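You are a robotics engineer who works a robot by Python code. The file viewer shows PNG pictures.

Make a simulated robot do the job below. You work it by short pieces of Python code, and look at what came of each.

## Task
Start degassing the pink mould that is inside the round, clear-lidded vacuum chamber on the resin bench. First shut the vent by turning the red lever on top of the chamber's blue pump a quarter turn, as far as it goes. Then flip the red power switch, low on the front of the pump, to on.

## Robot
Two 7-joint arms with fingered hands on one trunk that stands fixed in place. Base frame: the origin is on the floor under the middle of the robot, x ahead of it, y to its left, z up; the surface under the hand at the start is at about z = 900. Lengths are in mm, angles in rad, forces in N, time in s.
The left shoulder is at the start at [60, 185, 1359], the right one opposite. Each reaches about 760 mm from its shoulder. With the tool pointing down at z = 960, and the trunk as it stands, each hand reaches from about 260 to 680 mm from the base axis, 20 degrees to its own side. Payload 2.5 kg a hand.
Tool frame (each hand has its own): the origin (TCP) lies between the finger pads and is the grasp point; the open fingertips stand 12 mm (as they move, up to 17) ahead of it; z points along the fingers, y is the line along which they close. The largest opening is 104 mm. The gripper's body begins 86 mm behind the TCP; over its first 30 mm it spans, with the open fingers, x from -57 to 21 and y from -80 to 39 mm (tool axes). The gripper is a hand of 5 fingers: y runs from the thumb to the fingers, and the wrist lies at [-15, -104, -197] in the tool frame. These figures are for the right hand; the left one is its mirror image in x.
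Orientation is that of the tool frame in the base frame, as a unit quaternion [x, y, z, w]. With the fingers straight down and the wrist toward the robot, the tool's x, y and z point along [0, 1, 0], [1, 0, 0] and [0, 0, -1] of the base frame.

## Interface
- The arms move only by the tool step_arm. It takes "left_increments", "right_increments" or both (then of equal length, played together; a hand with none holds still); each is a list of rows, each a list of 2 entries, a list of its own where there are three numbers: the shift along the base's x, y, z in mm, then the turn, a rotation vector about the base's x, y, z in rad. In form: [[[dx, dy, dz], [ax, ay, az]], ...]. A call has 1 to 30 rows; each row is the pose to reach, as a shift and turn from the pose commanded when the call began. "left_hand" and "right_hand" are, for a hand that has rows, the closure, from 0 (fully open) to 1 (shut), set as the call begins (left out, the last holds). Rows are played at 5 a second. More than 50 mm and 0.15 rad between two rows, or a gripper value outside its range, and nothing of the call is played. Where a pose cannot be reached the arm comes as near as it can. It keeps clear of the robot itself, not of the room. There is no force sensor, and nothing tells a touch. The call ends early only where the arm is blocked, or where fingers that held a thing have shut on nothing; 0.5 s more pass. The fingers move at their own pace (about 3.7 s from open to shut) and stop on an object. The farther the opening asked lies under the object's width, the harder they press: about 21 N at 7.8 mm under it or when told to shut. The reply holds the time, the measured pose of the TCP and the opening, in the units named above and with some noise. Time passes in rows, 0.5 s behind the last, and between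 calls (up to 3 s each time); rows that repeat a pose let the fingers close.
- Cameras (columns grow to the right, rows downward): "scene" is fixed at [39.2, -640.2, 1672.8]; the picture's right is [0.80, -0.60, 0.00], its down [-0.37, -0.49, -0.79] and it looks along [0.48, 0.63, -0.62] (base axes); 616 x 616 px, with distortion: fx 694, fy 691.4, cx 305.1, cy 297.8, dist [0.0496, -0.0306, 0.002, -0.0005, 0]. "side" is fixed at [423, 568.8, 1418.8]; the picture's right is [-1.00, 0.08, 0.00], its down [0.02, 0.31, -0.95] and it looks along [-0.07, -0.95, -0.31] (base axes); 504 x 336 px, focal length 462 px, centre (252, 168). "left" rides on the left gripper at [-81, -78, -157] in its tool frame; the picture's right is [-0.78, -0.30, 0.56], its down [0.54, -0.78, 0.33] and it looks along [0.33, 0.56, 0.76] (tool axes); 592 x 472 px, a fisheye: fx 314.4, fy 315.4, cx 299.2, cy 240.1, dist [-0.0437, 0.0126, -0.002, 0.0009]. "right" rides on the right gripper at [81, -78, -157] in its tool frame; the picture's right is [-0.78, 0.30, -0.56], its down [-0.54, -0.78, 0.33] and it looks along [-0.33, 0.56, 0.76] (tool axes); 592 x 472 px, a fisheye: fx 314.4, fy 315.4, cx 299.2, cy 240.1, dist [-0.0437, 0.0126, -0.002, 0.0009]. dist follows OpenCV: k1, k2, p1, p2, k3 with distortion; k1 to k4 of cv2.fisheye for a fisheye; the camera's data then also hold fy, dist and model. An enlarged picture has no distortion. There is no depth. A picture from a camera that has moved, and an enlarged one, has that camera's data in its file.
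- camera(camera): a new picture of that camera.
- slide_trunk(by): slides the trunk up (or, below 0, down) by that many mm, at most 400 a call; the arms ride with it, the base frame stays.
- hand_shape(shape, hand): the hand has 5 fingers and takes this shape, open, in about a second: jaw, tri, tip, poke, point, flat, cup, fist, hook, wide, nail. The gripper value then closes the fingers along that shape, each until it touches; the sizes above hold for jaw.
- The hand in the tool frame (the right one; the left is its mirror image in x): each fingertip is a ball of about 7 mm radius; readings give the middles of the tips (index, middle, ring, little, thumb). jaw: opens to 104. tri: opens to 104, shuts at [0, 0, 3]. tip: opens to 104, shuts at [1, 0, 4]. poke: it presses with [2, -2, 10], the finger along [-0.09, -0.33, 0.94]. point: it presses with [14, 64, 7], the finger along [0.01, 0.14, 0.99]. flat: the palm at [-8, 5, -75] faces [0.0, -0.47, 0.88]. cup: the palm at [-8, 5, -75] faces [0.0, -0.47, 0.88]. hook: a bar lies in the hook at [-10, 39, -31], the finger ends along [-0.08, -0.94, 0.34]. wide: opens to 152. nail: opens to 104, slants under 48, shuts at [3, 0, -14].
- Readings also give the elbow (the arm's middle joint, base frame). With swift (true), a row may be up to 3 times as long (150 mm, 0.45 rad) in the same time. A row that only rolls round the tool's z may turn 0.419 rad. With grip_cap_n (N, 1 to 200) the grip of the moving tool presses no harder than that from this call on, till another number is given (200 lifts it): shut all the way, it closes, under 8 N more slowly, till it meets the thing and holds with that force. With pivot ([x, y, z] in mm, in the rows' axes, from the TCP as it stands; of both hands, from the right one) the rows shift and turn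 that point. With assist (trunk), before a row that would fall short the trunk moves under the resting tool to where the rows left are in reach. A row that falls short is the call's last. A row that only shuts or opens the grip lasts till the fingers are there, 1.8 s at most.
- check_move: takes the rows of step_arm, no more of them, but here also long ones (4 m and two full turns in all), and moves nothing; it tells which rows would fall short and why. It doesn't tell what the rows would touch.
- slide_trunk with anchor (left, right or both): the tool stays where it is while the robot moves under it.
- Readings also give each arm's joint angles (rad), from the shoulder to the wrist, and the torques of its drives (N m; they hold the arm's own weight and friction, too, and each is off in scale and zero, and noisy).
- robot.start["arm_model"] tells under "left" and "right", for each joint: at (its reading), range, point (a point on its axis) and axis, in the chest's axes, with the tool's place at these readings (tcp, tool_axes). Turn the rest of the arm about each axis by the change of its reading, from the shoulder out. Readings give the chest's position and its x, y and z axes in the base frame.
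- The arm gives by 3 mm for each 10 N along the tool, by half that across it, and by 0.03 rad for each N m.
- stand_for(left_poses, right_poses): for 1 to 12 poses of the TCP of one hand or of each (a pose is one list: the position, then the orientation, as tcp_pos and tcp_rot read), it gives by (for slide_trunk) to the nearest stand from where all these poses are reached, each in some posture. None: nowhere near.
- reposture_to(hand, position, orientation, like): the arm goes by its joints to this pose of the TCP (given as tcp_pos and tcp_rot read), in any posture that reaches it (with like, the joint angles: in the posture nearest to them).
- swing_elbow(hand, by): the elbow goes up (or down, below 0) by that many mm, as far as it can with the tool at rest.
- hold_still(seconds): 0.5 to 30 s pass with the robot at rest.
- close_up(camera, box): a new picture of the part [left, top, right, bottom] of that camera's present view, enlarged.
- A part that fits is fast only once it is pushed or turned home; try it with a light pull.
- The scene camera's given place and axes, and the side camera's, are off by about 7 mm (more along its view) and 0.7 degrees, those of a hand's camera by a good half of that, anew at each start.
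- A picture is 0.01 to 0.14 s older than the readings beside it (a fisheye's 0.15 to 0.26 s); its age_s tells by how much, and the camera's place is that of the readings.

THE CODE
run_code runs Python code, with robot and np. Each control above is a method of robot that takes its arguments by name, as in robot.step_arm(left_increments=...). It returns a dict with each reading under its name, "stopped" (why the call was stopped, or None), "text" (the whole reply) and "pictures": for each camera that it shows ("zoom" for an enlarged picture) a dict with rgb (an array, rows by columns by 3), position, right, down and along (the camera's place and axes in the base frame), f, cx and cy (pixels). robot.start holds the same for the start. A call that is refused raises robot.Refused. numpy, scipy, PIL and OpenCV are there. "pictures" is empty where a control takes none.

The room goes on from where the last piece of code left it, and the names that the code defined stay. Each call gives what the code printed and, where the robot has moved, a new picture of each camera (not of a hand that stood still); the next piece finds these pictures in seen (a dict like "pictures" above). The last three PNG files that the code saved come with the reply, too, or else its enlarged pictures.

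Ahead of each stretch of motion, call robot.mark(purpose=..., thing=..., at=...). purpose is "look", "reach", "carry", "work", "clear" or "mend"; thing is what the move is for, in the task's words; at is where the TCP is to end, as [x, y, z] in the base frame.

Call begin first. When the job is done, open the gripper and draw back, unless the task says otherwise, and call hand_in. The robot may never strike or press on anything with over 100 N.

Request:
begin()

```text
The code runs in /workdir/runs/start0.
t: 0.0
left_tcp_pos: [531.0, 15.1, 1321.2]
left_tcp_rot: [0.707, 0.707, 0.0, 0.0]
left_grip_width: 103.2
left_shape: jaw
left_fingertips: [[-5.8, 58.2, 2.1], [11.6, 58.7, 4.1], [28.5, 59.7, -0.8], [43.3, 57.4, -19.1], [0.1, -59.0, 2.6]]
left_joint angles: [1.424, 0.059, -0.691, 1.417, 0.552, -1.981, 0.742]
left_joint torques: [12.34, -1.36, 3.9, 1.78, -0.42, 0.69, -0.17]
left_elbow: [329.5, 186.5, 1335.1]
right_tcp_pos: [273.5, -347.8, 1246.3]
right_tcp_rot: [0.708, 0.706, 0.0, 0.001]
right_grip_width: 103.6
right_shape: jaw
right_fingertips: [[5.8, 58.6, 3.4], [-11.2, 58.7, 3.9], [-28.8, 58.6, 0.0], [-42.7, 57.0, -18.7], [0.1, -59.8, 2.1]]
right_joint angles: [-0.246, 0.984, 1.145, 2.423, 1.449, -1.943, 0.321]
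right_joint torques: [1.89, 6.16, 2.48, -0.2, -0.21, 0.79, -0.06]
right_elbow: [36.1, -420.6, 1228.3]
trunk travel left (down, up): [-754.0, 186.0]
chest position: [0.2, 0.5, 1359.7]
chest axes: [[1.0, -0.0004, 0.0], [0.0004, 1.0, 0.0], [0.0, 0.0, 1.0]]
at 0 s; pictures: scene, right, left, side
```

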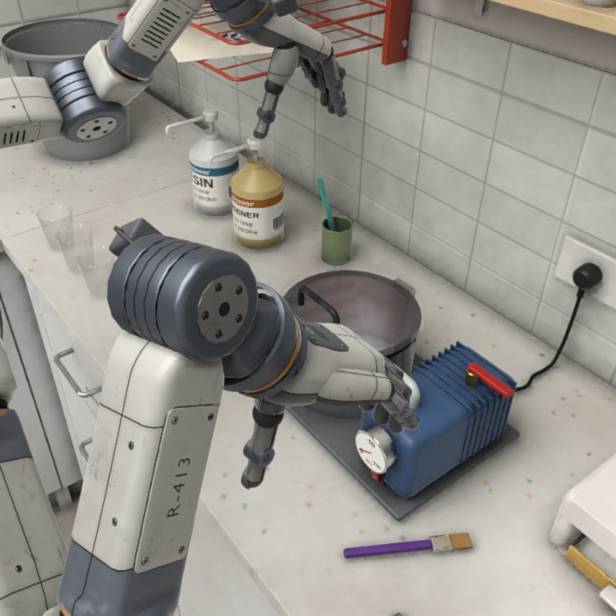

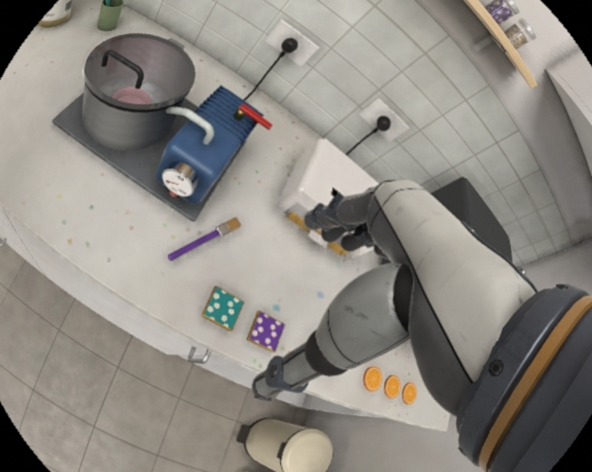

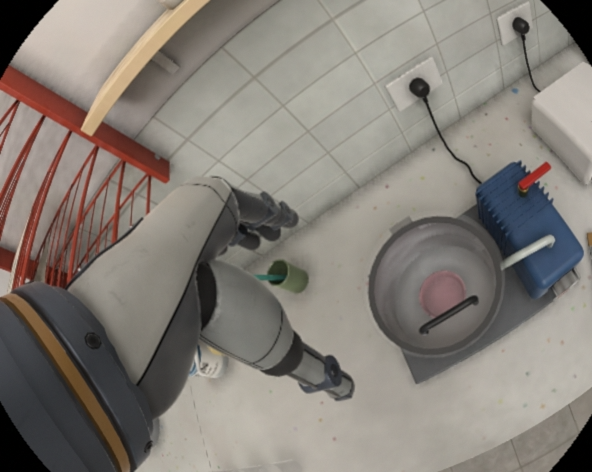

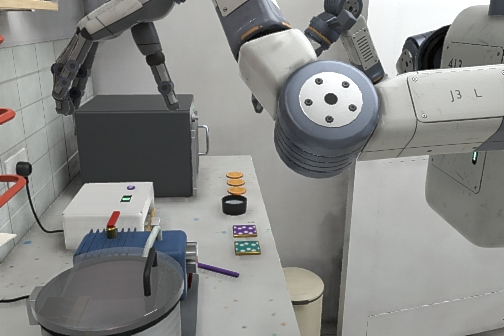

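```python
import json, pickle
from PIL import Image
S=robot.start
print(S.keys())
for k,p in S['pictures'].items():
    print(k,{a:(b if a!='rgb' else b.shape) for a,b in p.items()})
print(S['arm_model'])
Z={}
def zoom(name,cam,box):
    r=robot.close_up(camera=cam,box=box)
    p=r['pictures']['zoom']
    Z[name]=p
    Image.fromarray(p['rgb']).save(name+'.png')
    print(name,{a:(b if a!='rgb' else b.shape) for a,b in p.items()})
    return p
zoom('s_lever','scene',[430,330,540,440])
zoom('s_front','scene',[330,400,440,510])
zoom('r_pump','right',[140,80,290,230])
```

```text
dict_keys(['stopped', 'text', 't', 'left_tcp_pos', 'left_tcp_rot', 'left_grip_width', 'left_shape', 'left_fingertips', 'left_joint angles', 'left_joint torques', 'left_elbow', 'right_tcp_pos', 'right_tcp_rot', 'right_grip_width', 'right_shape', 'right_fingertips', 'right_joint angles', 'right_joint torques', 'right_elbow', 'trunk travel left (down, up)', 'chest position', 'chest axes', 'pictures', 'arm_model'])
scene {'position': array([  39.2, -640.2, 1672.8]), 'right': array([ 0.7962, -0.605 ,  0.    ]), 'down': array([-0.3726, -0.4904, -0.7878]), 'along': array([ 0.4766,  0.6273, -0.6159]), 'f': 694.0, 'cx': 305.1, 'cy': 297.8, 'fy': 691.4, 'dist': array([ 0.0496, -0.0306,  0.002 , -0.0005,  0.    ]), 'model': 'radial', 'age_s': 0.064, 'rgb': (616, 616, 3)}
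right {'position': array([ 194.1, -265.2, 1403.5]), 'right': array([ 0.2943, -0.7769,  0.5566]), 'down': array([-0.7784, -0.5328, -0.332 ]), 'along': array([ 0.5544, -0.3356, -0.7615]), 'f': 314.4, 'cx': 299.2, 'cy': 240.1, 'fy': 315.4, 'dist': array([-0.0437,  0.0126, -0.002 ,  0.0009]), 'model': 'fisheye', 'age_s': 0.179, 'rgb': (472, 592, 3)}
left {'position': array([ 453.4,  -65.2, 1479. ]), 'right': array([-0.2961, -0.776 , -0.5569]), 'down': array([-0.7774,  0.5345, -0.3315]), 'along': array([ 0.5549,  0.3348, -0.7616]), 'f': 314.4, 'cx': 299.2, 'cy': 240.1, 'fy': 315.4, 'dist': array([-0.0437,  0.0126, -0.002 ,  0.0009]), 'model': 'fisheye', 'age_s': 0.204, 'rgb': (472, 592, 3)}
side {'position': array([ 423. ,  568.8, 1418.8]), 'right': array([-0.997 ,  0.0769,  0.    ]), 'down': array([ 0.0241,  0.3129, -0.9495]), 'along': array([-0.073 , -0.9467, -0.3138]), 'f': 461.6, 'cx': 252.0, 'cy': 168.0, 'age_s': 0.096, 'rgb': (336, 504, 3)}
{'left': {'at': [1.42367, 0.05934, -0.6908, 1.41686, 0.55083, -1.98077, 0.74159], 'range': [[-1.15192, 2.96706], [-0.40143, 2.56563], [-2.56563, 2.56563], [0.03491, 2.51327], [-2.86234, 2.86234], [-2.00713, 2.00713], [-3.00197, 3.00197]], 'point': [[60.0, 126.2, 0.0], [60.0, 185.0, 0.0], [140.0, 189.8, -11.9], [329.6, 188.3, -24.4], [373.6, 139.9, 30.8], [426.6, 30.4, 159.0], [459.7, 30.3, 115.1]], 'axis': [[0.0, -1.0, 0.0], [0.1466, 0.0, 0.9892], [-0.9875, -0.0593, 0.1463], [-0.0482, -0.7694, -0.637], [-0.2999, 0.6194, -0.7255], [-0.5397, -0.7373, -0.4064], [-0.6019, 0.0004, 0.7986]], 'slides': [False, False, False, False, False, False, False], 'tcp': [531.1, 15.3, -38.2], 'tool_axes': [[0.0003, 1.0, -0.0003], [1.0, -0.0003, 0.0001], [0.0001, -0.0003, -1.0]]}, 'right': {'at': [-0.24644, 0.98367, 1.14441, 2.42199, 1.44845, -1.9422, 0.32114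], 'range': [[-1.15192, 2.96706], [-0.40143, 2.56563], [-2.56563, 2.56563], [0.03491, 2.51327], [-2.86234, 2.86234], [-2.00713, 2.00713], [-3.00197, 3.00197]], 'point': [[60.0, -126.2, 0.0], [60.0, -185.0, 0.0], [49.0, -252.5, -43.5], [35.2, -419.9, -132.4], [82.8, -414.0, -61.5], [169.1, -362.1, 83.8], [202.2, -362.1, 39.9]], 'axis': [[0.0, -1.0, 0.0], [-0.9698, 0.0, 0.2439], [-0.1351, -0.8326, -0.5372], [-0.799, -0.2291, 0.556], [0.4878, 0.2938, 0.822], [0.2516, -0.949, 0.1899], [0.6019, -0.0002, -0.7986]], 'slides': [False, False, False, False, False, False, False], 'tcp': [273.6, -347.1, -113.4], 'tool_axes': [[0.0005, 1.0, 0.0001], [1.0, -0.0005, 0.0001], [0.0001, 0.0001, -1.0]]}}
s_lever {'position': array([  39.2, -640.2, 1672.8]), 'right': array([ 0.7962, -0.605 ,  0.    ]), 'down': array([-0.3726, -0.4904, -0.7878]), 'along': array([ 0.4766,  0.6273, -0.6159]), 'f': 3886.5, 'cx': -694.9, 'cy': -179.4, 'age_s': 0.064, 'rgb': (616, 616, 3)}
s_front {'position': array([  39.2, -640.2, 1672.8]), 'right': array([ 0.7962, -0.605 ,  0.    ]), 'down': array([-0.3726, -0.4904, -0.7878]), 'along': array([ 0.4766,  0.6273, -0.6159]), 'f': 3898.2, 'cx': -139.6, 'cy': -573.6, 'age_s': 0.064, 'rgb': (616, 616, 3)}
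r_pump {'position': array([ 194.1, -265.2, 1403.5]), 'right': array([ 0.2943, -0.7769,  0.5566]), 'down': array([-0.7784, -0.5328, -0.332 ]), 'along': array([ 0.5544, -0.3356, -0.7615]), 'f': 979.3, 'cx': 620.7, 'cy': 622.9, 'age_s': 0.179, 'rgb': (592, 592, 3)}
at 0 s; pictures: s_lever.png, s_front.png, r_pump.png
```

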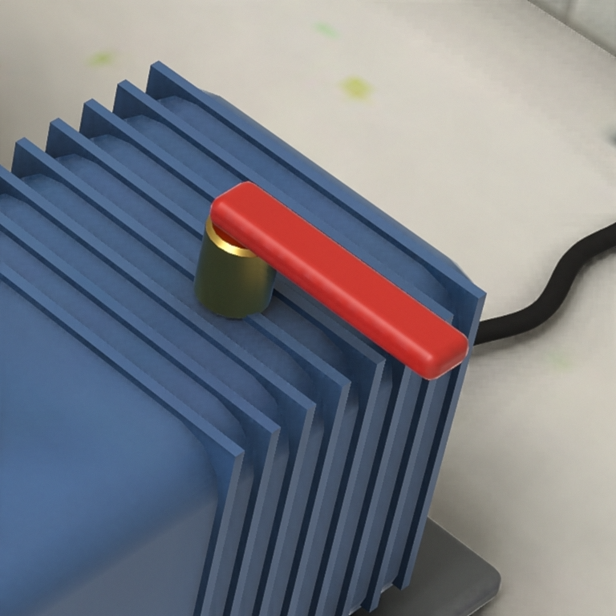

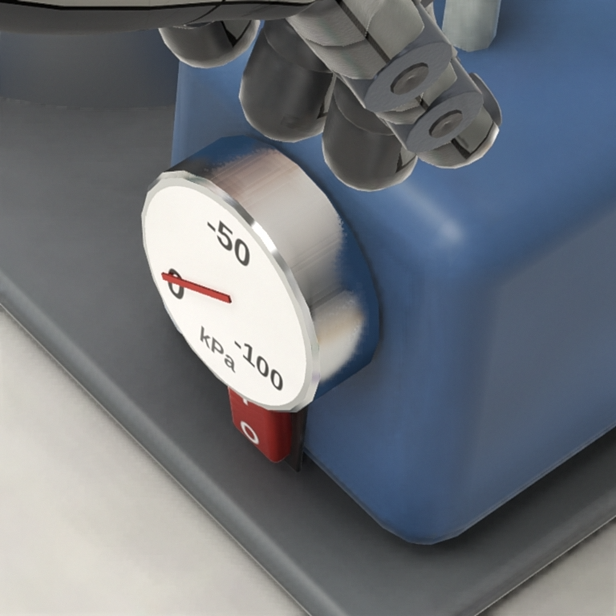

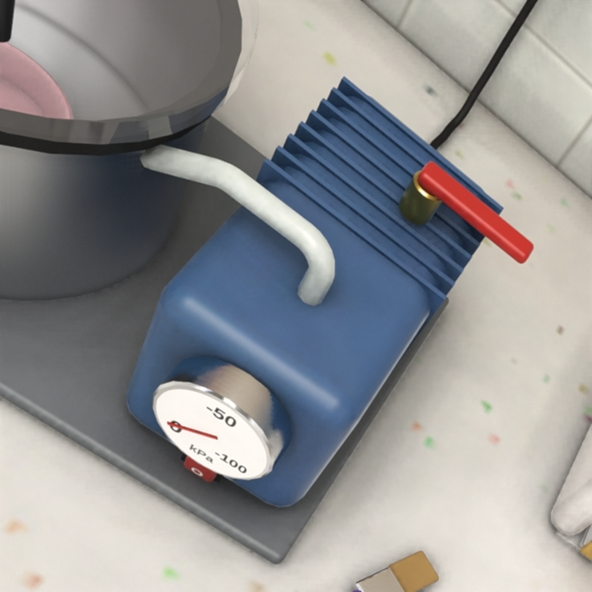

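```python
zoom('l_pump','left',[462,150,592,310])
zoom('side_pump','side',[70,190,210,300])
zoom('l_lever','left',[495,140,575,220])
```

```text
l_pump {'position': array([ 453.4,  -65.2, 1479. ]), 'right': array([-0.2961, -0.776 , -0.5569]), 'down': array([-0.7774,  0.5345, -0.3315]), 'along': array([ 0.5549,  0.3348, -0.7616]), 'f': 634.0, 'cx': -366.4, 'cy': 331.3, 'age_s': 0.204, 'rgb': (592, 592, 3)}
side_pump {'position': array([ 423. ,  568.8, 1418.8]), 'right': array([-0.997 ,  0.0769,  0.    ]), 'down': array([ 0.0241,  0.3129, -0.9495]), 'along': array([-0.073 , -0.9467, -0.3138]), 'f': 1409.9, 'cx': 594.1, 'cy': -67.2, 'age_s': 0.096, 'rgb': (336, 504, 3)}
l_lever {'position': array([ 453.4,  -65.2, 1479. ]), 'right': array([-0.2961, -0.776 , -0.5569]), 'down': array([-0.7774,  0.5345, -0.3315]), 'along': array([ 0.5549,  0.3348, -0.7616]), 'f': 962.3, 'cx': -707.0, 'cy': 566.9, 'age_s': 0.204, 'rgb': (592, 592, 3)}
at 0 s; pictures: l_pump.png, side_pump.png, l_lever.png
```

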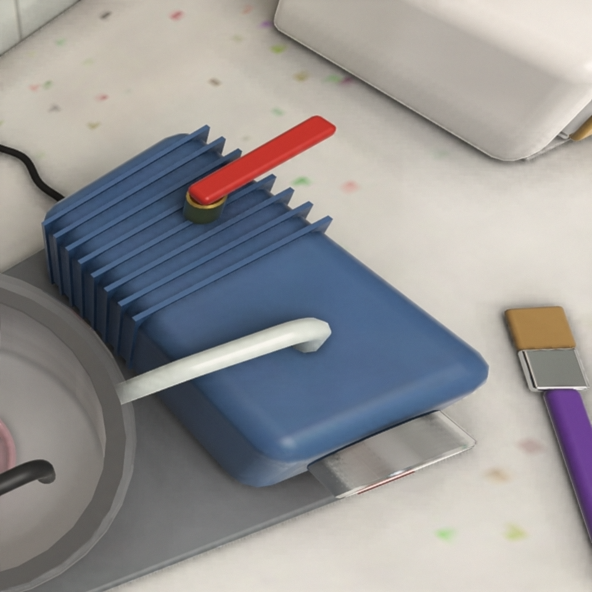

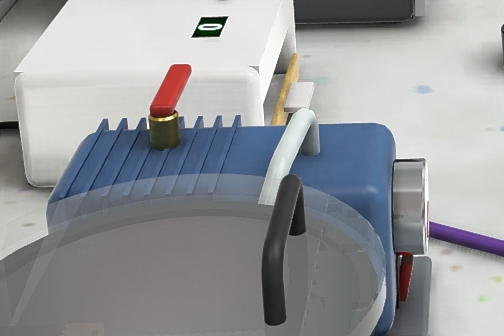

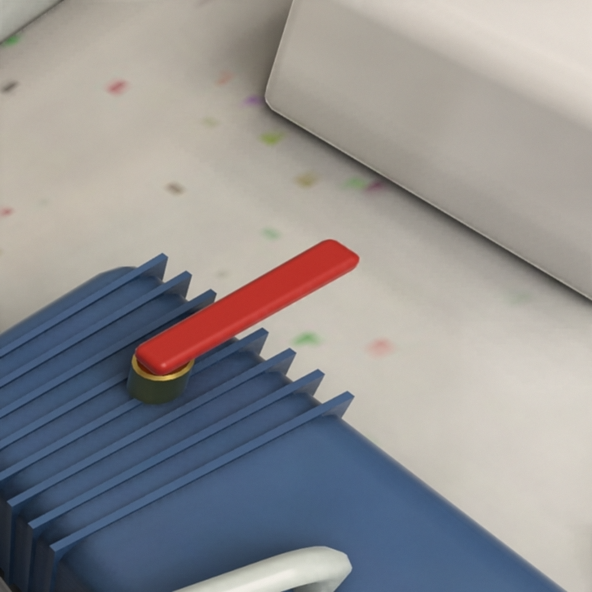

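```python
zoom('r_lever','right',[215,80,285,150])
zoom('r_sw','right',[145,150,215,220])
zoom('side_lever','side',[85,200,145,250])
```

```text
r_lever {'position': array([ 194.1, -265.2, 1403.5]), 'right': array([ 0.2943, -0.7769,  0.5566]), 'down': array([-0.7784, -0.5328, -0.332 ]), 'along': array([ 0.5544, -0.3356, -0.7615]), 'f': 2064.0, 'cx': 660.5, 'cy': 1200.4, 'age_s': 0.179, 'rgb': (592, 592, 3)}
r_sw {'position': array([ 194.1, -265.2, 1403.5]), 'right': array([ 0.2943, -0.7769,  0.5566]), 'down': array([-0.7784, -0.5328, -0.332 ]), 'along': array([ 0.5544, -0.3356, -0.7615]), 'f': 2080.1, 'cx': 1165.2, 'cy': 703.3, 'age_s': 0.179, 'rgb': (592, 592, 3)}
side_lever {'position': array([ 423. ,  568.8, 1418.8]), 'right': array([-0.997 ,  0.0769,  0.    ]), 'down': array([ 0.0241,  0.3129, -0.9495]), 'along': array([-0.073 , -0.9467, -0.3138]), 'f': 3101.8, 'cx': 1172.6, 'cy': -215.0, 'age_s': 0.096, 'rgb': (336, 504, 3)}
at 0 s; pictures: r_lever.png, r_sw.png, side_lever.png
```

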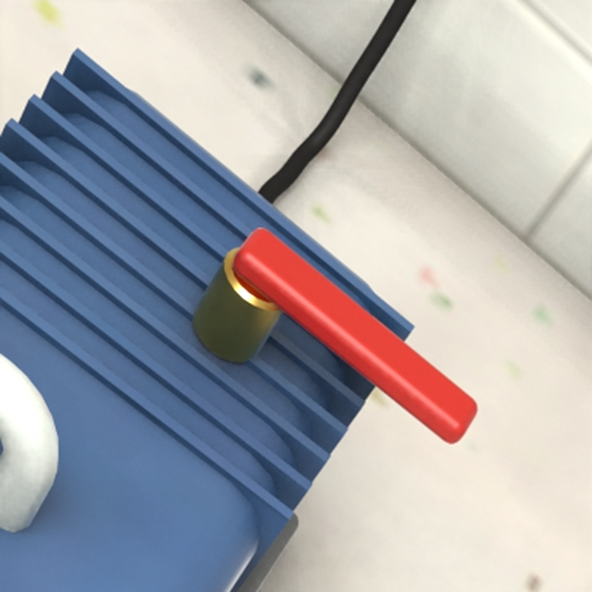

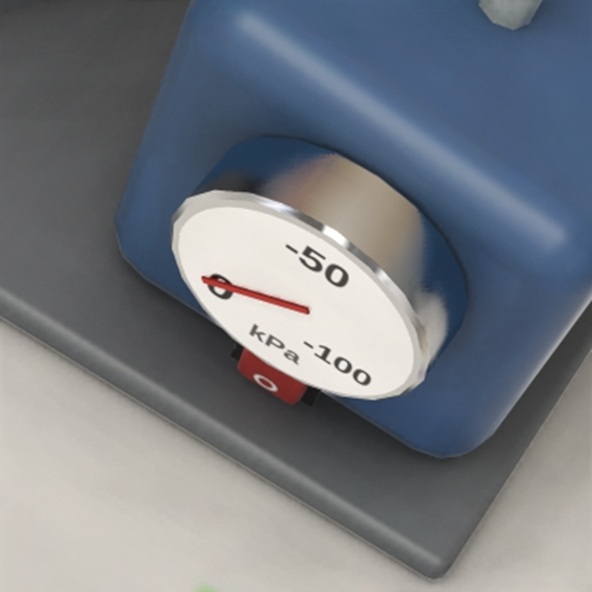

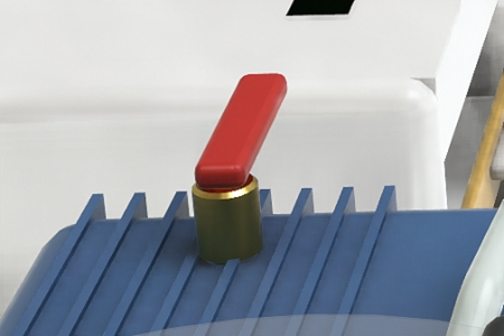

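```python
zoom('side_sw','side',[165,238,225,298])
zoom('s_sw','scene',[350,440,410,500])
zoom('s_pump','scene',[340,330,530,525])
from scipy.spatial.transform import Rotation as R
from scipy.optimize import least_squares
def ray(p,uv):
    d=p['along']+p['right']*(uv[0]-p['cx'])/p['f']+p['down']*(uv[1]-p['cy'])/p['f']
    return np.array(p['position'],float),d/np.linalg.norm(d)
def tri(obs):
    A=np.zeros((3,3));b=np.zeros(3);rs=[]
    for n,uv in obs.items():
        o,d=ray(Z[n],uv);M=np.eye(3)-np.outer(d,d);A+=M;b+=M@o;rs.append((o,M))
    x=np.linalg.solve(A,b)
    return x,[round(float(np.linalg.norm(M@(x-o))),1) for o,M in rs]
F={'tip':{'s_lever':(447,350),'r_lever':(465,417),'l_lever':(344,250),'side_lever':(264,76)},
'root':{'s_lever':(235,193),'r_lever':(252,243),'l_lever':(150,354),'side_lever':(220,167)},
'finBR':{'s_lever':(484,292),'r_lever':(412,327),'l_lever':(165,255),'side_lever':(97,194)},
'finFR':{'s_lever':(240,453),'r_lever':(293,514),'l_lever':(351,394),'side_lever':(390,186)},
'finBL':{'s_lever':(155,63),'r_lever':(77,50),'l_pump':(47,222)},
'finFL':{'l_lever':(53,548),'r_pump':(266,161)},
'gauge':{'s_front':(229,298),'r_sw':(307,310)},
'O':{'s_front':(249,432),'r_sw':(265,382)},
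}
for k,o in F.items():
    x,r=tri(o);print(k,x.round(1),r)
```

```text
side_sw {'position': array([ 423. ,  568.8, 1418.8]), 'right': array([-0.997 ,  0.0769,  0.    ]), 'down': array([ 0.0241,  0.3129, -0.9495]), 'along': array([-0.073 , -0.9467, -0.3138]), 'f': 2584.8, 'cx': 571.2, 'cy': -392.0, 'age_s': 0.096, 'rgb': (336, 504, 3)}
s_sw {'position': array([  39.2, -640.2, 1672.8]), 'right': array([ 0.7962, -0.605 ,  0.    ]), 'down': array([-0.3726, -0.4904, -0.7878]), 'along': array([ 0.4766,  0.6273, -0.6159]), 'f': 7144.1, 'cx': -460.2, 'cy': -1462.1, 'age_s': 0.064, 'rgb': (616, 616, 3)}
s_pump {'position': array([  39.2, -640.2, 1672.8]), 'right': array([ 0.7962, -0.605 ,  0.    ]), 'down': array([-0.3726, -0.4904, -0.7878]), 'along': array([ 0.4766,  0.6273, -0.6159]), 'f': 2198.9, 'cx': -101.7, 'cy': -101.6, 'age_s': 0.064, 'rgb': (616, 616, 3)}
tip [ 623.5 -301.4 1042.1] [7.0, 5.1, 2.6, 5.7]
root [ 623.8 -237.5 1042.4] [7.0, 5.2, 2.4, 5.0]
finBR [ 670.  -279.7 1015.4] [7.1, 5.4, 2.5, 5.6]
finFR [ 585.  -280.1 1015.1] [7.2, 5.0, 2.4, 5.7]
finBL [ 666.  -176.  1016.4] [6.2, 6.5, 3.6]
finFL [ 580.5 -173.6 1022.8] [2.0, 2.0]
gauge [ 465.4 -224.8  961.1] [4.4, 4.4]
O [ 480.4 -221.3  896.5] [4.7, 4.7]
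at 0 s; pictures: side_sw.png, s_sw.png, s_pump.png
```

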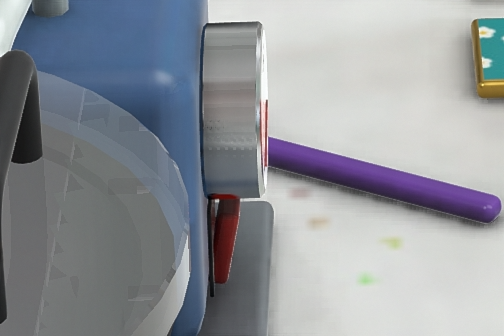

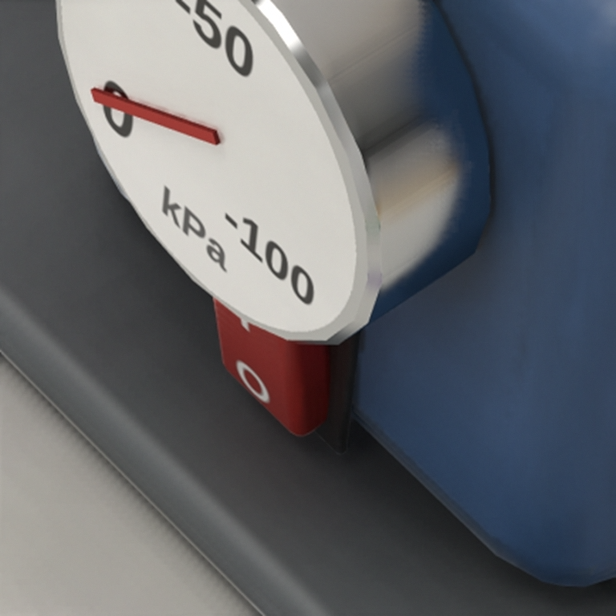

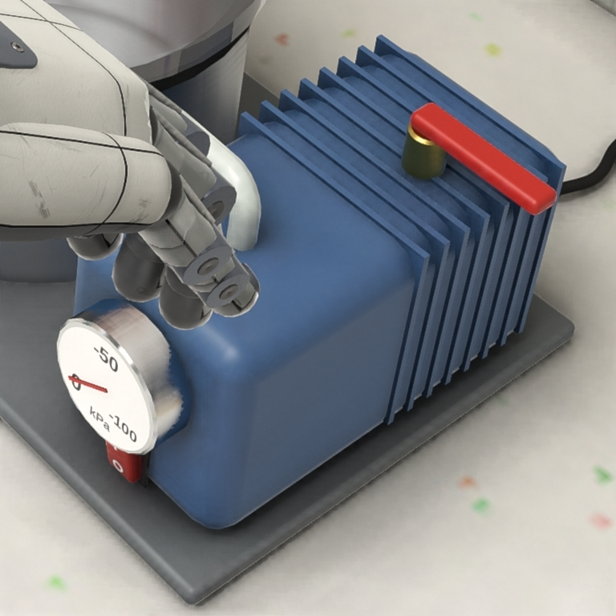

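```python
from PIL import ImageDraw
def proj(p,X):
    d=np.array(X,float)-p['position'];z=d@p['along']
    return np.array([p['cx']+p['f']*(d@p['right'])/z,p['cy']+p['f']*(d@p['down'])/z])
def tips(r,h):
    Rm=R.from_quat(r[h+'_tcp_rot']).as_matrix()
    return np.array(r[h+'_tcp_pos'])+np.array(r[h+'_fingertips'])@Rm.T
def zoom(name,cam,box):
    r=robot.close_up(camera=cam,box=box)
    p=r['pictures']['zoom'];p['cam']=cam
    Z[name]=p
    Image.fromarray(p['rgb']).save(name+'.png')
    return p
def over(name,pts,rad=7,p=None):
    p=p or Z[name];im=Image.fromarray(p['rgb']);d=ImageDraw.Draw(im)
    for X in pts:
        u=proj(p,X);r=p['f']*rad/((np.array(X)-p['position'])@p['along'])
        d.ellipse([u[0]-r,u[1]-r,u[0]+r,u[1]+r],outline=(0,255,0));print(name,u.round(1),round(r,1))
    im.save(name+'.png')
TL=tips(S,'left');TR=tips(S,'right')
zoom('s_rth','scene',[215,430,295,510]);over('s_rth',TR[4:])
zoom('s_lh','scene',[240,45,360,165]);over('s_lh',TL)
zoom('side_lh','side',[40,30,190,130]);over('side_lh',TL)
```

```text
s_rth [308.4 284.4] 70.7
s_lh [514.6 315.8] 28.1
s_lh [472. 301.] 27.8
s_lh [433.7 260.7] 27.5
s_lh [391.5 175.1] 27.6
s_lh [112.2 430.5] 29.9
side_lh [122.5 247.8] 19.8
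side_lh [107.3 262.8] 20.4
side_lh [ 87.6 257.9] 21.1
side_lh [ 73.6 209.7] 21.9
side_lh [455.4 247.6] 19.7
at 0 s; pictures: s_rth.png, s_lh.png, side_lh.png
```

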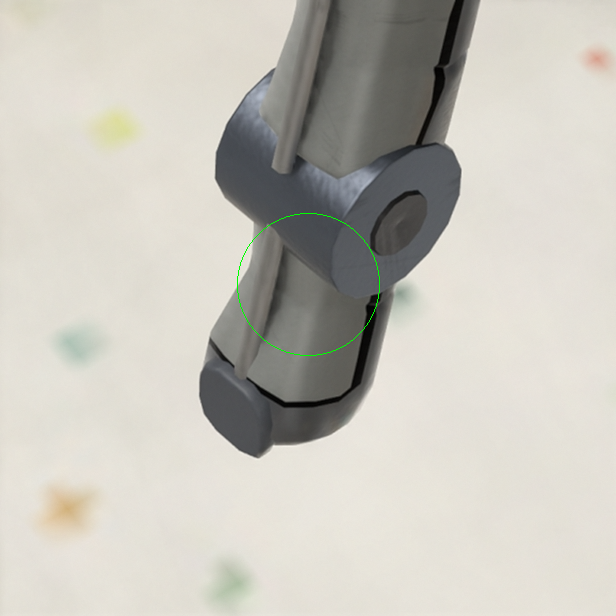

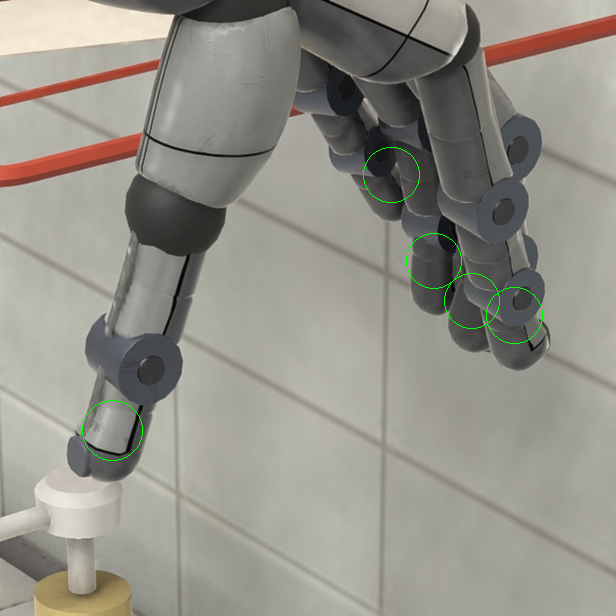

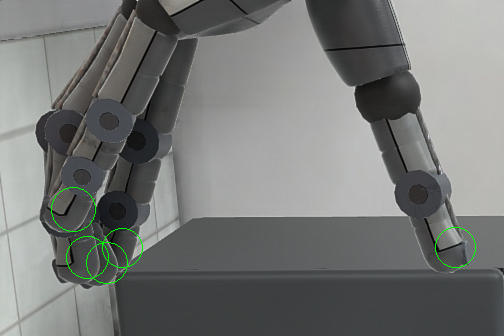

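```python
zoom('r_th','right',[235,350,305,420]);over('r_th',TR[4:])
zoom('r_fi','right',[290,180,380,270]);over('r_fi',TR[:4])
zoom('s_rf','scene',[350,370,430,450]);over('s_rf',TR[:4])
```

```text
r_th [275.7 285.5] 86.6
r_fi [157.  279.9] 62.2
r_fi [266.5 362.4] 60.6
r_fi [399.  432.8] 59.8
r_fi [600.4 456.6] 62.6
s_rf [133.7 196.6] 63.3
s_rf [237.3 290.1] 64.4
s_rf [350.3 363. ] 66.0
s_rf [446.2 326.7] 68.5
at 0 s; pictures: r_th.png, r_fi.png, s_rf.png
```

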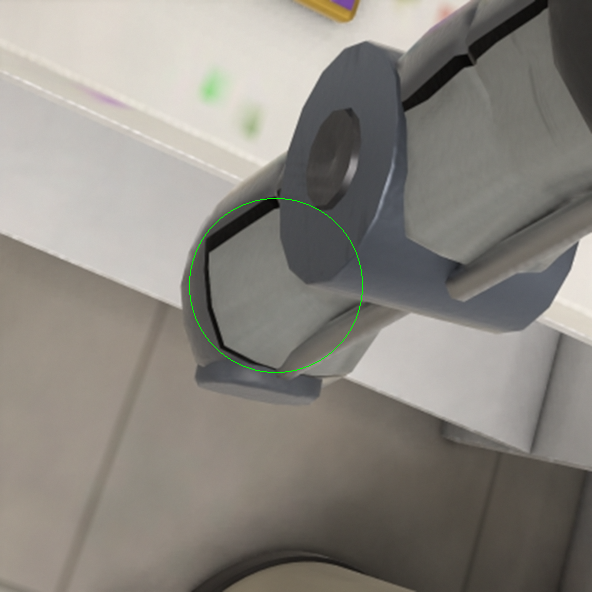

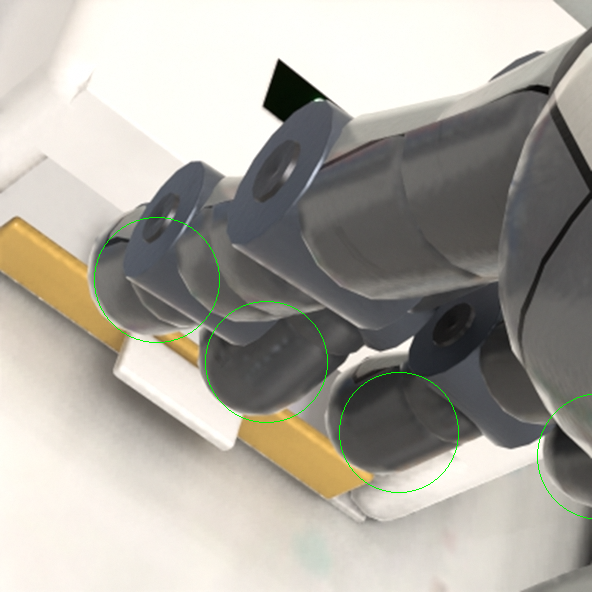

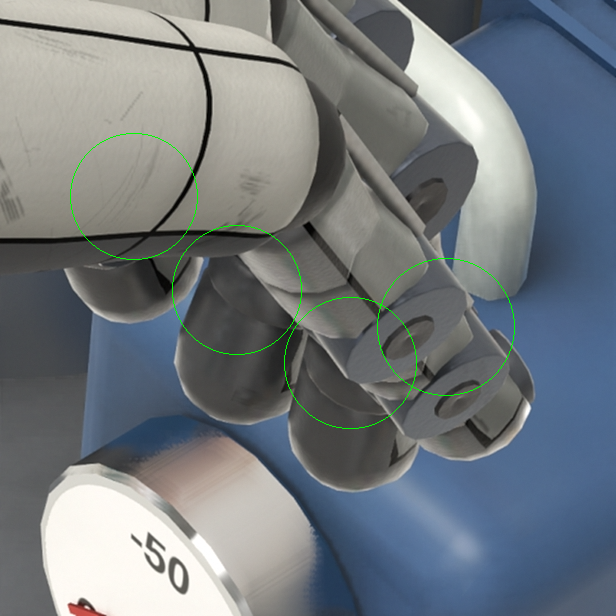

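```python
zoom('l_th','left',[300,345,370,415]);over('l_th',TL[4:])
zoom('l_fi','left',[220,175,310,265]);over('l_fi',TL[:4])
zoom('side_tab','side',[180,160,300,290])
```

```text
l_th [300.7 329.7] 87.6
l_fi [441.9 315. ] 62.8
l_fi [335.8 401.8] 60.7
l_fi [199.3 459. ] 60.1
l_fi [ -4.2 493. ] 62.9
at 0 s; pictures: l_th.png, l_fi.png, side_tab.png
```

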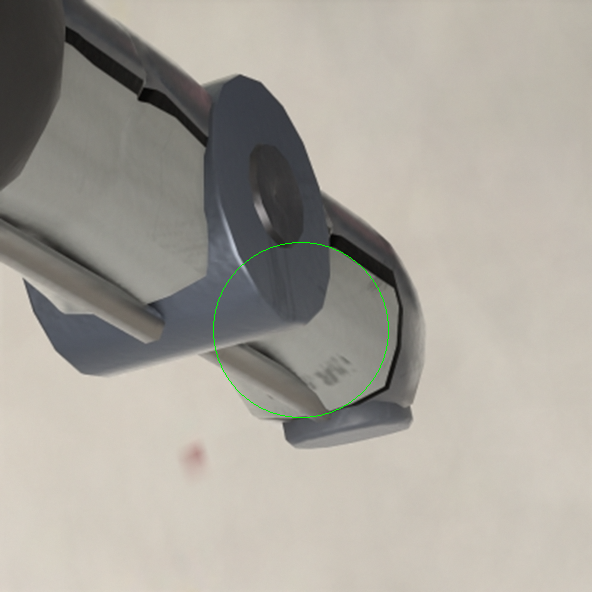

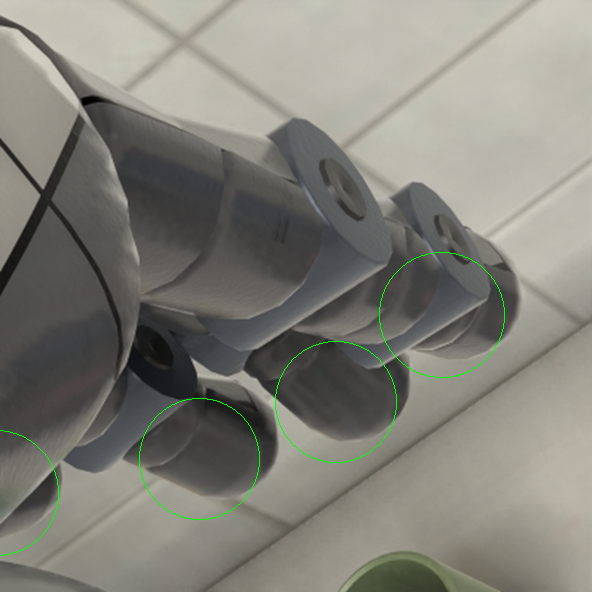

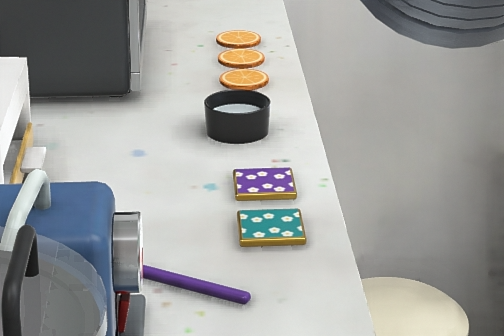

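```python
zoom('r_tab','right',[150,200,300,355])
zoom('s_tab','scene',[330,430,530,616])
zoom('l_brush','left',[530,215,592,310])
```

```text
at 0 s; pictures: r_tab.png, s_tab.png, l_brush.png
```

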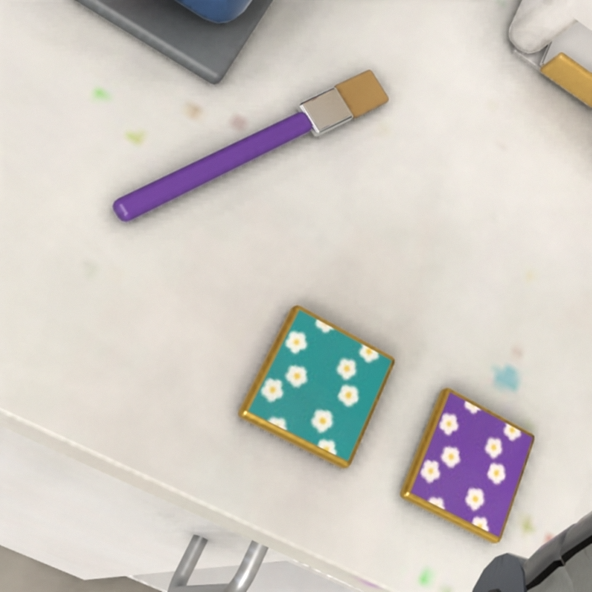

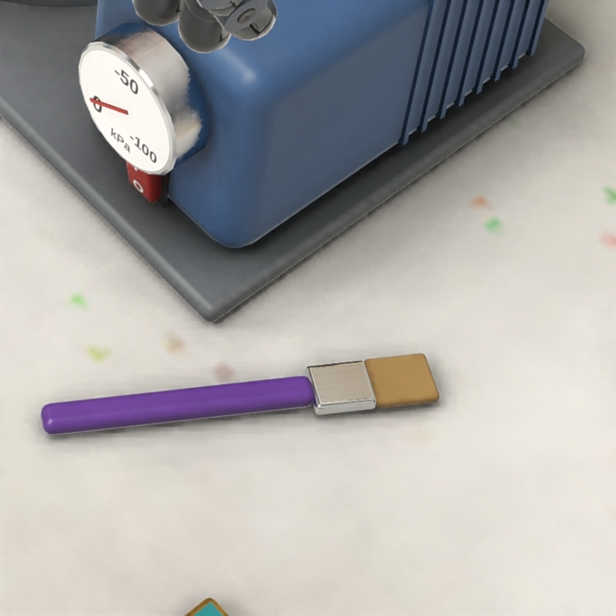

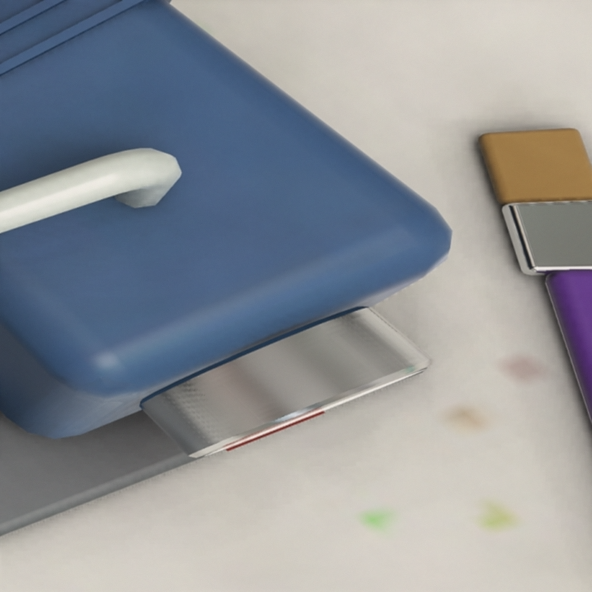

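```python
for n,p in Z.items():
    p['cam']={'s':'scene','r':'right','l':'left','side':'side'}[n.split('_')[0]]
F.update({
'green':{'r_tab':(101,94),'s_tab':(78,300),'l_brush':(377,519),'side_sw':(366,279)},
'yellow':{'r_tab':(135,137),'s_tab':(98,354),'l_brush':(497,517),'side_sw':(392,242)},
'orange':{'r_tab':(194,110),'s_tab':(175,344),'l_brush':(467,417),'side_sw':(318,222)},
'pink':{'r_tab':(239,122),'s_tab':(224,371),'l_brush':(523,368),'side_sw':(301,193)},
'blue':{'r_tab':(506,377),'side_tab':(211,186)},
'tealc':{'r_tab':(297,308),'s_tab':(210,599),'side_tab':(240,239)},
'purpc':{'r_tab':(499,539),'side_tab':(292,168)},
'finFL':{'l_lever':(53,548),'r_pump':(266,161),'s_pump':(243,114)},
})
K=[('s_rth',(300,372),TR[4]),('s_lh',(519,341),TL[0]),('s_lh',(476,324),TL[1]),('s_lh',(437,287),TL[2]),('s_lh',(110,452),TL[4]),
('s_rf',(133,258),TR[0]),('s_rf',(240,358),TR[1]),('s_rf',(354,425),TR[2]),
('side_lh',(448,252),TL[4]),('side_lh',(66,213),TL[3]),('side_lh',(76,262),TL[2]),
('r_th',(270,292),TR[4]),('r_fi',(151,274),TR[0]),('r_fi',(262,355),TR[1]),('r_fi',(388,414),TR[2]),
('l_th',(337,335),TL[4]),('l_fi',(459,296),TL[0]),('l_fi',(349,380),TL[1]),('l_fi',(218,438),TL[2])]
cams=['scene','side','right','left']
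def corr(p,c):
    # c: 6-vector in camera frame (t mm, rot rad)
    A=np.array([p['right'],p['down'],p['along']]).T
    B=A@R.from_rotvec(c[3:]).as_matrix()
    q=dict(p);q['position']=p['position']+A@c[:3];q['right'],q['down'],q['along']=B.T
    return q
def BA():
    names=list(F)
    x0=np.r_[np.zeros(24),np.concatenate([tri(F[k])[0] for k in names])]
    def res(x):
        C={c:x[6*i:6*i+6] for i,c in enumerate(cams)};out=[]
        for c in cams:
            s=1 if c in('scene','side') else .6
            out+=list(C[c][:3]/(np.array([4,4,7])*s))+list(C[c][3:]/(0.008*s))
        P={n:corr(p,C[p['cam']]) for n,p in Z.items()}
        def e(n,uv,X,s):
            p=P[n];z=(X-p['position'])@p['along']
            return list((proj(p,X)-uv)*z/p['f']/s)
        for i,k in enumerate(names):
            X=x[24+3*i:27+3*i]
            for n,uv in F[k].items(): out+=e(n,uv,X,0.6)
        for n,uv,X in K: out+=e(n,uv,X,1.0)
        zs=np.array([x[24+3*names.index(k)+2] for k in('green','yellow','orange','pink','blue')])
        out+=list((zs-zs.mean())/0.3)
        return np.array(out)
    r=least_squares(res,x0,loss='soft_l1',x_scale=np.r_[np.tile([1,1,1,.002,.002,.002],4),np.ones(len(x0)-24)])
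    C={c:r.x[6*i:6*i+6] for i,c in enumerate(cams)}
    X={k:r.x[24+3*i:27+3*i] for i,k in enumerate(names)}
    print('rms',np.sqrt(np.mean(r.fun**2)),'max',abs(r.fun).max())
    return C,X
C,X=BA()
for c in C: print(c,C[c][:3].round(1),np.degrees(C[c][3:]).round(2))
for k in X: print(k,X[k].round(1))
```

```text
rms 0.5626528169479095 max 3.1825888572150505
scene [-0.7  0.4 10.4] [ 0.55  0.11 -0.3 ]
side [ 2.1 -2.2 -4.2] [-0.02  0.27 -0.41]
right [0.6 0.3 0.6] [-0.09  0.04  0.18]
left [-2.3  1.4  1.9] [-0.13  0.06 -0.06]
tip [ 620.8 -298.1 1046.4]
root [ 621.4 -234.8 1046.6]
finBR [ 667.1 -276.5 1019.8]
finFR [ 582.6 -276.8 1019.7]
finBL [ 664.5 -174.  1022.6]
finFL [ 582.3 -173.  1019.6]
gauge [ 458.9 -227.6  980.2]
O [ 473.2 -224.4  919. ]
green [ 426.4 -241.8  897.5]
yellow [ 416.3 -265.9  897.4]
orange [ 444.4 -281.7  897.5]
pink [ 451.6 -303.   897.5]
blue [ 403.1 -494.3  897.5]
tealc [ 378.2 -372.3  904.7]
purpc [ 322.1 -518.9  903.5]
at 0 s; pictures: none, as the robot has not moved
```

```python
def P(n): return corr(Z[n],C[Z[n]['cam']])
def tri2(obs):
    A=np.zeros((3,3));b=np.zeros(3);rs=[]
    for n,uv in obs.items():
        o,d=ray(P(n),uv);M=np.eye(3)-np.outer(d,d);A+=M;b+=M@o;rs.append((o,M))
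    x=np.linalg.solve(A,b)
    return x.round(1),[round(float(np.linalg.norm(M@(x-o))),1) for o,M in rs]
def onpl(n,uv,ax,v):
    o,d=ray(P(n),uv);return (o+d*(v-o[ax])/d[ax]).round(1)
print('post top',tri2({'s_lever':(241,229),'r_lever':(254,277),'l_lever':(162,360),'side_lever':(225,186)}))
print('post bot',tri2({'s_lever':(233,290),'r_lever':(226,330),'l_lever':(157,381),'side_lever':(230,251)}))
print('hose base',tri2({'r_pump':(311,293),'l_pump':(309,342),'side_pump':(311,151)}))
print('hose top',onpl('side_pump',(305,110),1,-225),onpl('side_pump',(305,110),1,-215))
for uv in [(329,238),(360,260),(135,349),(162,374)]: print('lever corner',onpl('l_lever',uv,2,1044))
for uv in [(195,172),(245,172),(220,188),(220,166)]: print('lever end',onpl('side_lever',uv,1,-232))
for nm,uv in dict(gtop=(260,22),gtopb=(205,22),gbot=(262,197),gbotb=(206,195),sw_tf=(240,198),sw_tb=(218,198),sw_bf=(229,281),sw_bb=(215,283),bez=(213,296)).items():
    print(nm,onpl('side_sw',uv,1,-225),onpl('side_sw',uv,1,-215))
for nm,uv in dict(O=(252,381),Ib=(246,328),bl=(224,364),br=(296,434),bezbr=(345,453),tl=(214,300)).items():
    print(nm,onpl('s_sw',uv,0,473),onpl('s_sw',uv,1,-225))
for nm,uv in dict(O=(265,382),bl=(237,372),br=(293,404)).items():
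    print(nm,onpl('r_sw',uv,0,473),onpl('r_sw',uv,2,919))
print('plate',tri2({'r_sw':(439,566),'s_tab':(214,312)}))
# gauge rim
for uv in [(172,218),(217,190),(332,228),(425,365),(375,399),(260,358)]: print('rim',onpl('r_sw',uv,0,460))
for uv in [(141,230),(170,171),(280,250),(319,370),(290,411),(225,383)]: print('rim s',onpl('s_front',uv,0,460))
zoom('side_sw2','side',[178,262,208,296])
zoom('side_top','side',[0,0,252,250])
zoom('s_wall','scene',[366,0,616,400])
```

```text
post top (array([ 620.8, -239. , 1038.8]), [0.2, 0.1, 0.1, 0.1])
post bot (array([ 621.6, -239.8, 1018.8]), [0.3, 0.1, 0.6, 0.6])
hose base (array([ 530.3, -225.1, 1018.9]), [0.8, 0.5, 0.5])
hose top [ 532.4 -225.  1046.3] [ 531.  -215.  1051.1]
lever corner [ 628.2 -299.8 1044. ]
lever corner [ 615.4 -299.4 1044. ]
lever corner [ 628.  -234.1 1044. ]
lever corner [ 614.1 -233.5 1044. ]
lever end [ 627.  -232.  1046.7]
lever end [ 613.4 -232.  1046.3]
lever end [ 620.6 -232.  1041.6]
lever end [ 620.  -232.  1048.3]
gtop [ 460.8 -225.  1010.9] [ 460.3 -215.  1016. ]
gtopb [ 479.3 -225.  1011.5] [ 478.6 -215.  1016.6]
gbot [ 462.1 -225.   943. ] [ 461.6 -215.   949. ]
gbotb [ 481.4 -225.   944.6] [ 480.6 -215.   950.6]
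sw_tf [ 469.7 -225.   942.9] [ 469.1 -215.   948.9]
sw_tb [ 477.3 -225.   943.2] [ 476.6 -215.   949.2]
sw_bf [ 474.6 -225.   909.8] [ 473.9 -215.   916.2]
sw_bb [ 479.5 -225.   909.2] [ 478.8 -215.   915.6]
bez [ 480.4 -225.   903.9] [ 479.7 -215.   910.4]
O [ 473.  -224.4  919. ] [ 472.4 -225.   920.1]
Ib [ 473.  -222.4  927.6] [ 470.3 -225.   932.3]
bl [ 473.  -219.2  917.1] [ 467.  -225.   927.6]
br [ 473.  -233.1  917.2] [ 481.6 -225.   902.1]
bezbr [ 473.  -241.8  922.4] [ 491.4 -225.   890.5]
tl [ 473.  -216.3  927.1] [ 464.  -225.   942.5]
O [ 473.  -224.4  919.5] [ 473.3 -224.4  919. ]
bl [ 473.  -217.8  916.3] [ 471.5 -218.   919. ]
br [ 473.  -232.3  917.7] [ 472.2 -232.4  919. ]
plate (array([ 464.8, -282.2,  902.1]), [0.3, 0.3])
rim [ 460.  -195.5  980.1]
rim [ 460.  -201.6  998.9]
rim [ 460.  -224.6 1010.8]
rim [ 460.  -253.9  986. ]
rim [ 460.  -248.7  962.3]
rim [ 460.  -223.1  950.1]
rim s [ 460.  -196.3  973.4]
rim s [ 460.  -204.3 1000.6]
rim s [ 460.  -240.4 1007.6]
rim s [ 460.  -255.8  982.4]
rim s [ 460.  -248.6  961.1]
rim s [ 460.  -227.7  950. ]
at 0 s; pictures: side_sw2.png, side_top.png, s_wall.png
```

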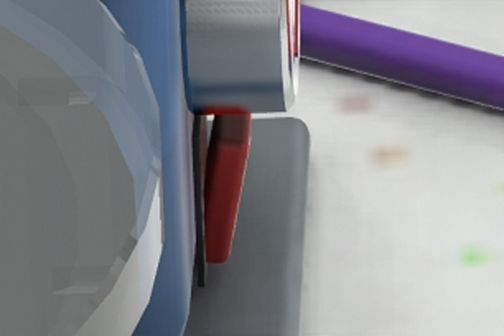

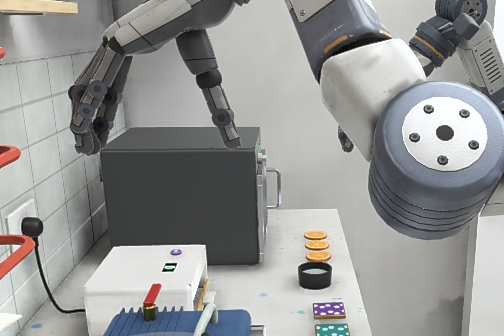

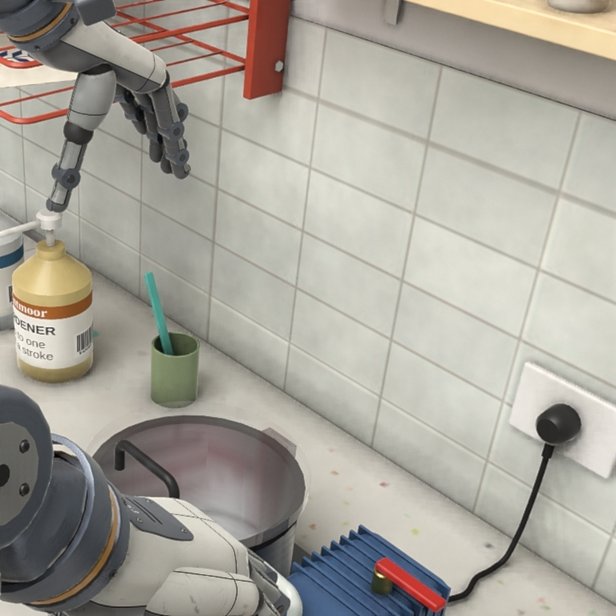

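```python
robot.mark(purpose="reach",thing="red vent lever",at=[585,-305,1063])
r=robot.hand_shape(shape="point",hand="right")
print(r['text'])
last=r
zoom('s_hand','scene',[215,280,455,520])
zoom('r_hand','right',[260,130,560,430])
zoom('side_hand','side',[220,0,400,140])
T=tips(r,'right');print(T.round(1))
over('s_hand',T,p=P('s_hand'));over('r_hand',T,p=P('r_hand'))
```

```text
t: 1.6
left_tcp_pos: [531.0, 15.3, 1321.2]
left_tcp_rot: [0.707, 0.707, 0.0, 0.0]
left_grip_width: 103.2
left_shape: jaw
left_fingertips: [[-5.8, 58.2, 2.1], [11.6, 58.7, 4.1], [28.5, 59.7, -0.8], [43.3, 57.4, -19.1], [0.1, -59.0, 2.6]]
left_joint angles: [1.424, 0.059, -0.691, 1.417, 0.552, -1.981, 0.742]
left_joint torques: [12.4, -1.38, 3.88, 1.73, -0.4, 0.67, -0.15]
left_elbow: [329.5, 186.5, 1335.1]
right_tcp_pos: [273.6, -347.7, 1246.3]
right_tcp_rot: [0.707, 0.707, 0.0, 0.001]
right_grip_width: 0.1
right_shape: point
right_fingertips: [[14.6, 66.5, -2.1], [-8.6, -7.5, -55.0], [-24.4, -9.2, -59.0], [-38.0, -10.9, -62.2], [18.0, 32.7, -27.1]]
right_joint angles: [-0.246, 0.984, 1.145, 2.423, 1.449, -1.943, 0.321]
right_joint torques: [2.08, 5.99, 2.42, -0.35, -0.21, 0.76, -0.1]
right_elbow: [36.1, -420.6, 1228.3]
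trunk travel left (down, up): [-754.0, 186.0]
chest position: [0.2, 0.5, 1359.7]
chest axes: [[1.0, 0.0, 0.0], [0.0, 1.0, 0.0], [0.0, 0.0, 1.0]]
[[ 340.1 -333.1 1248.5]
 [ 266.  -356.2 1301.3]
 [ 264.3 -372.  1305.3]
 [ 262.6 -385.6 1308.5]
 [ 306.3 -329.7 1273.4]]
s_hand [392.5 280.6] 21.3
s_hand [260.3 305.8] 24.8
s_hand [290.8 331.5] 25.4
s_hand [317.8 355.7] 26.0
s_hand [308.4 263.6] 22.4
r_hand [ 68.6 151.8] 11.7
r_hand [140.6 261.3] 17.6
r_hand [174.7 281.6] 17.4
r_hand [203.1 299.3] 17.3
r_hand [ 74.4 175.4] 14.2
at 2 s; pictures: scene, right, side, side_hand.png, s_hand.png, r_hand.png
```

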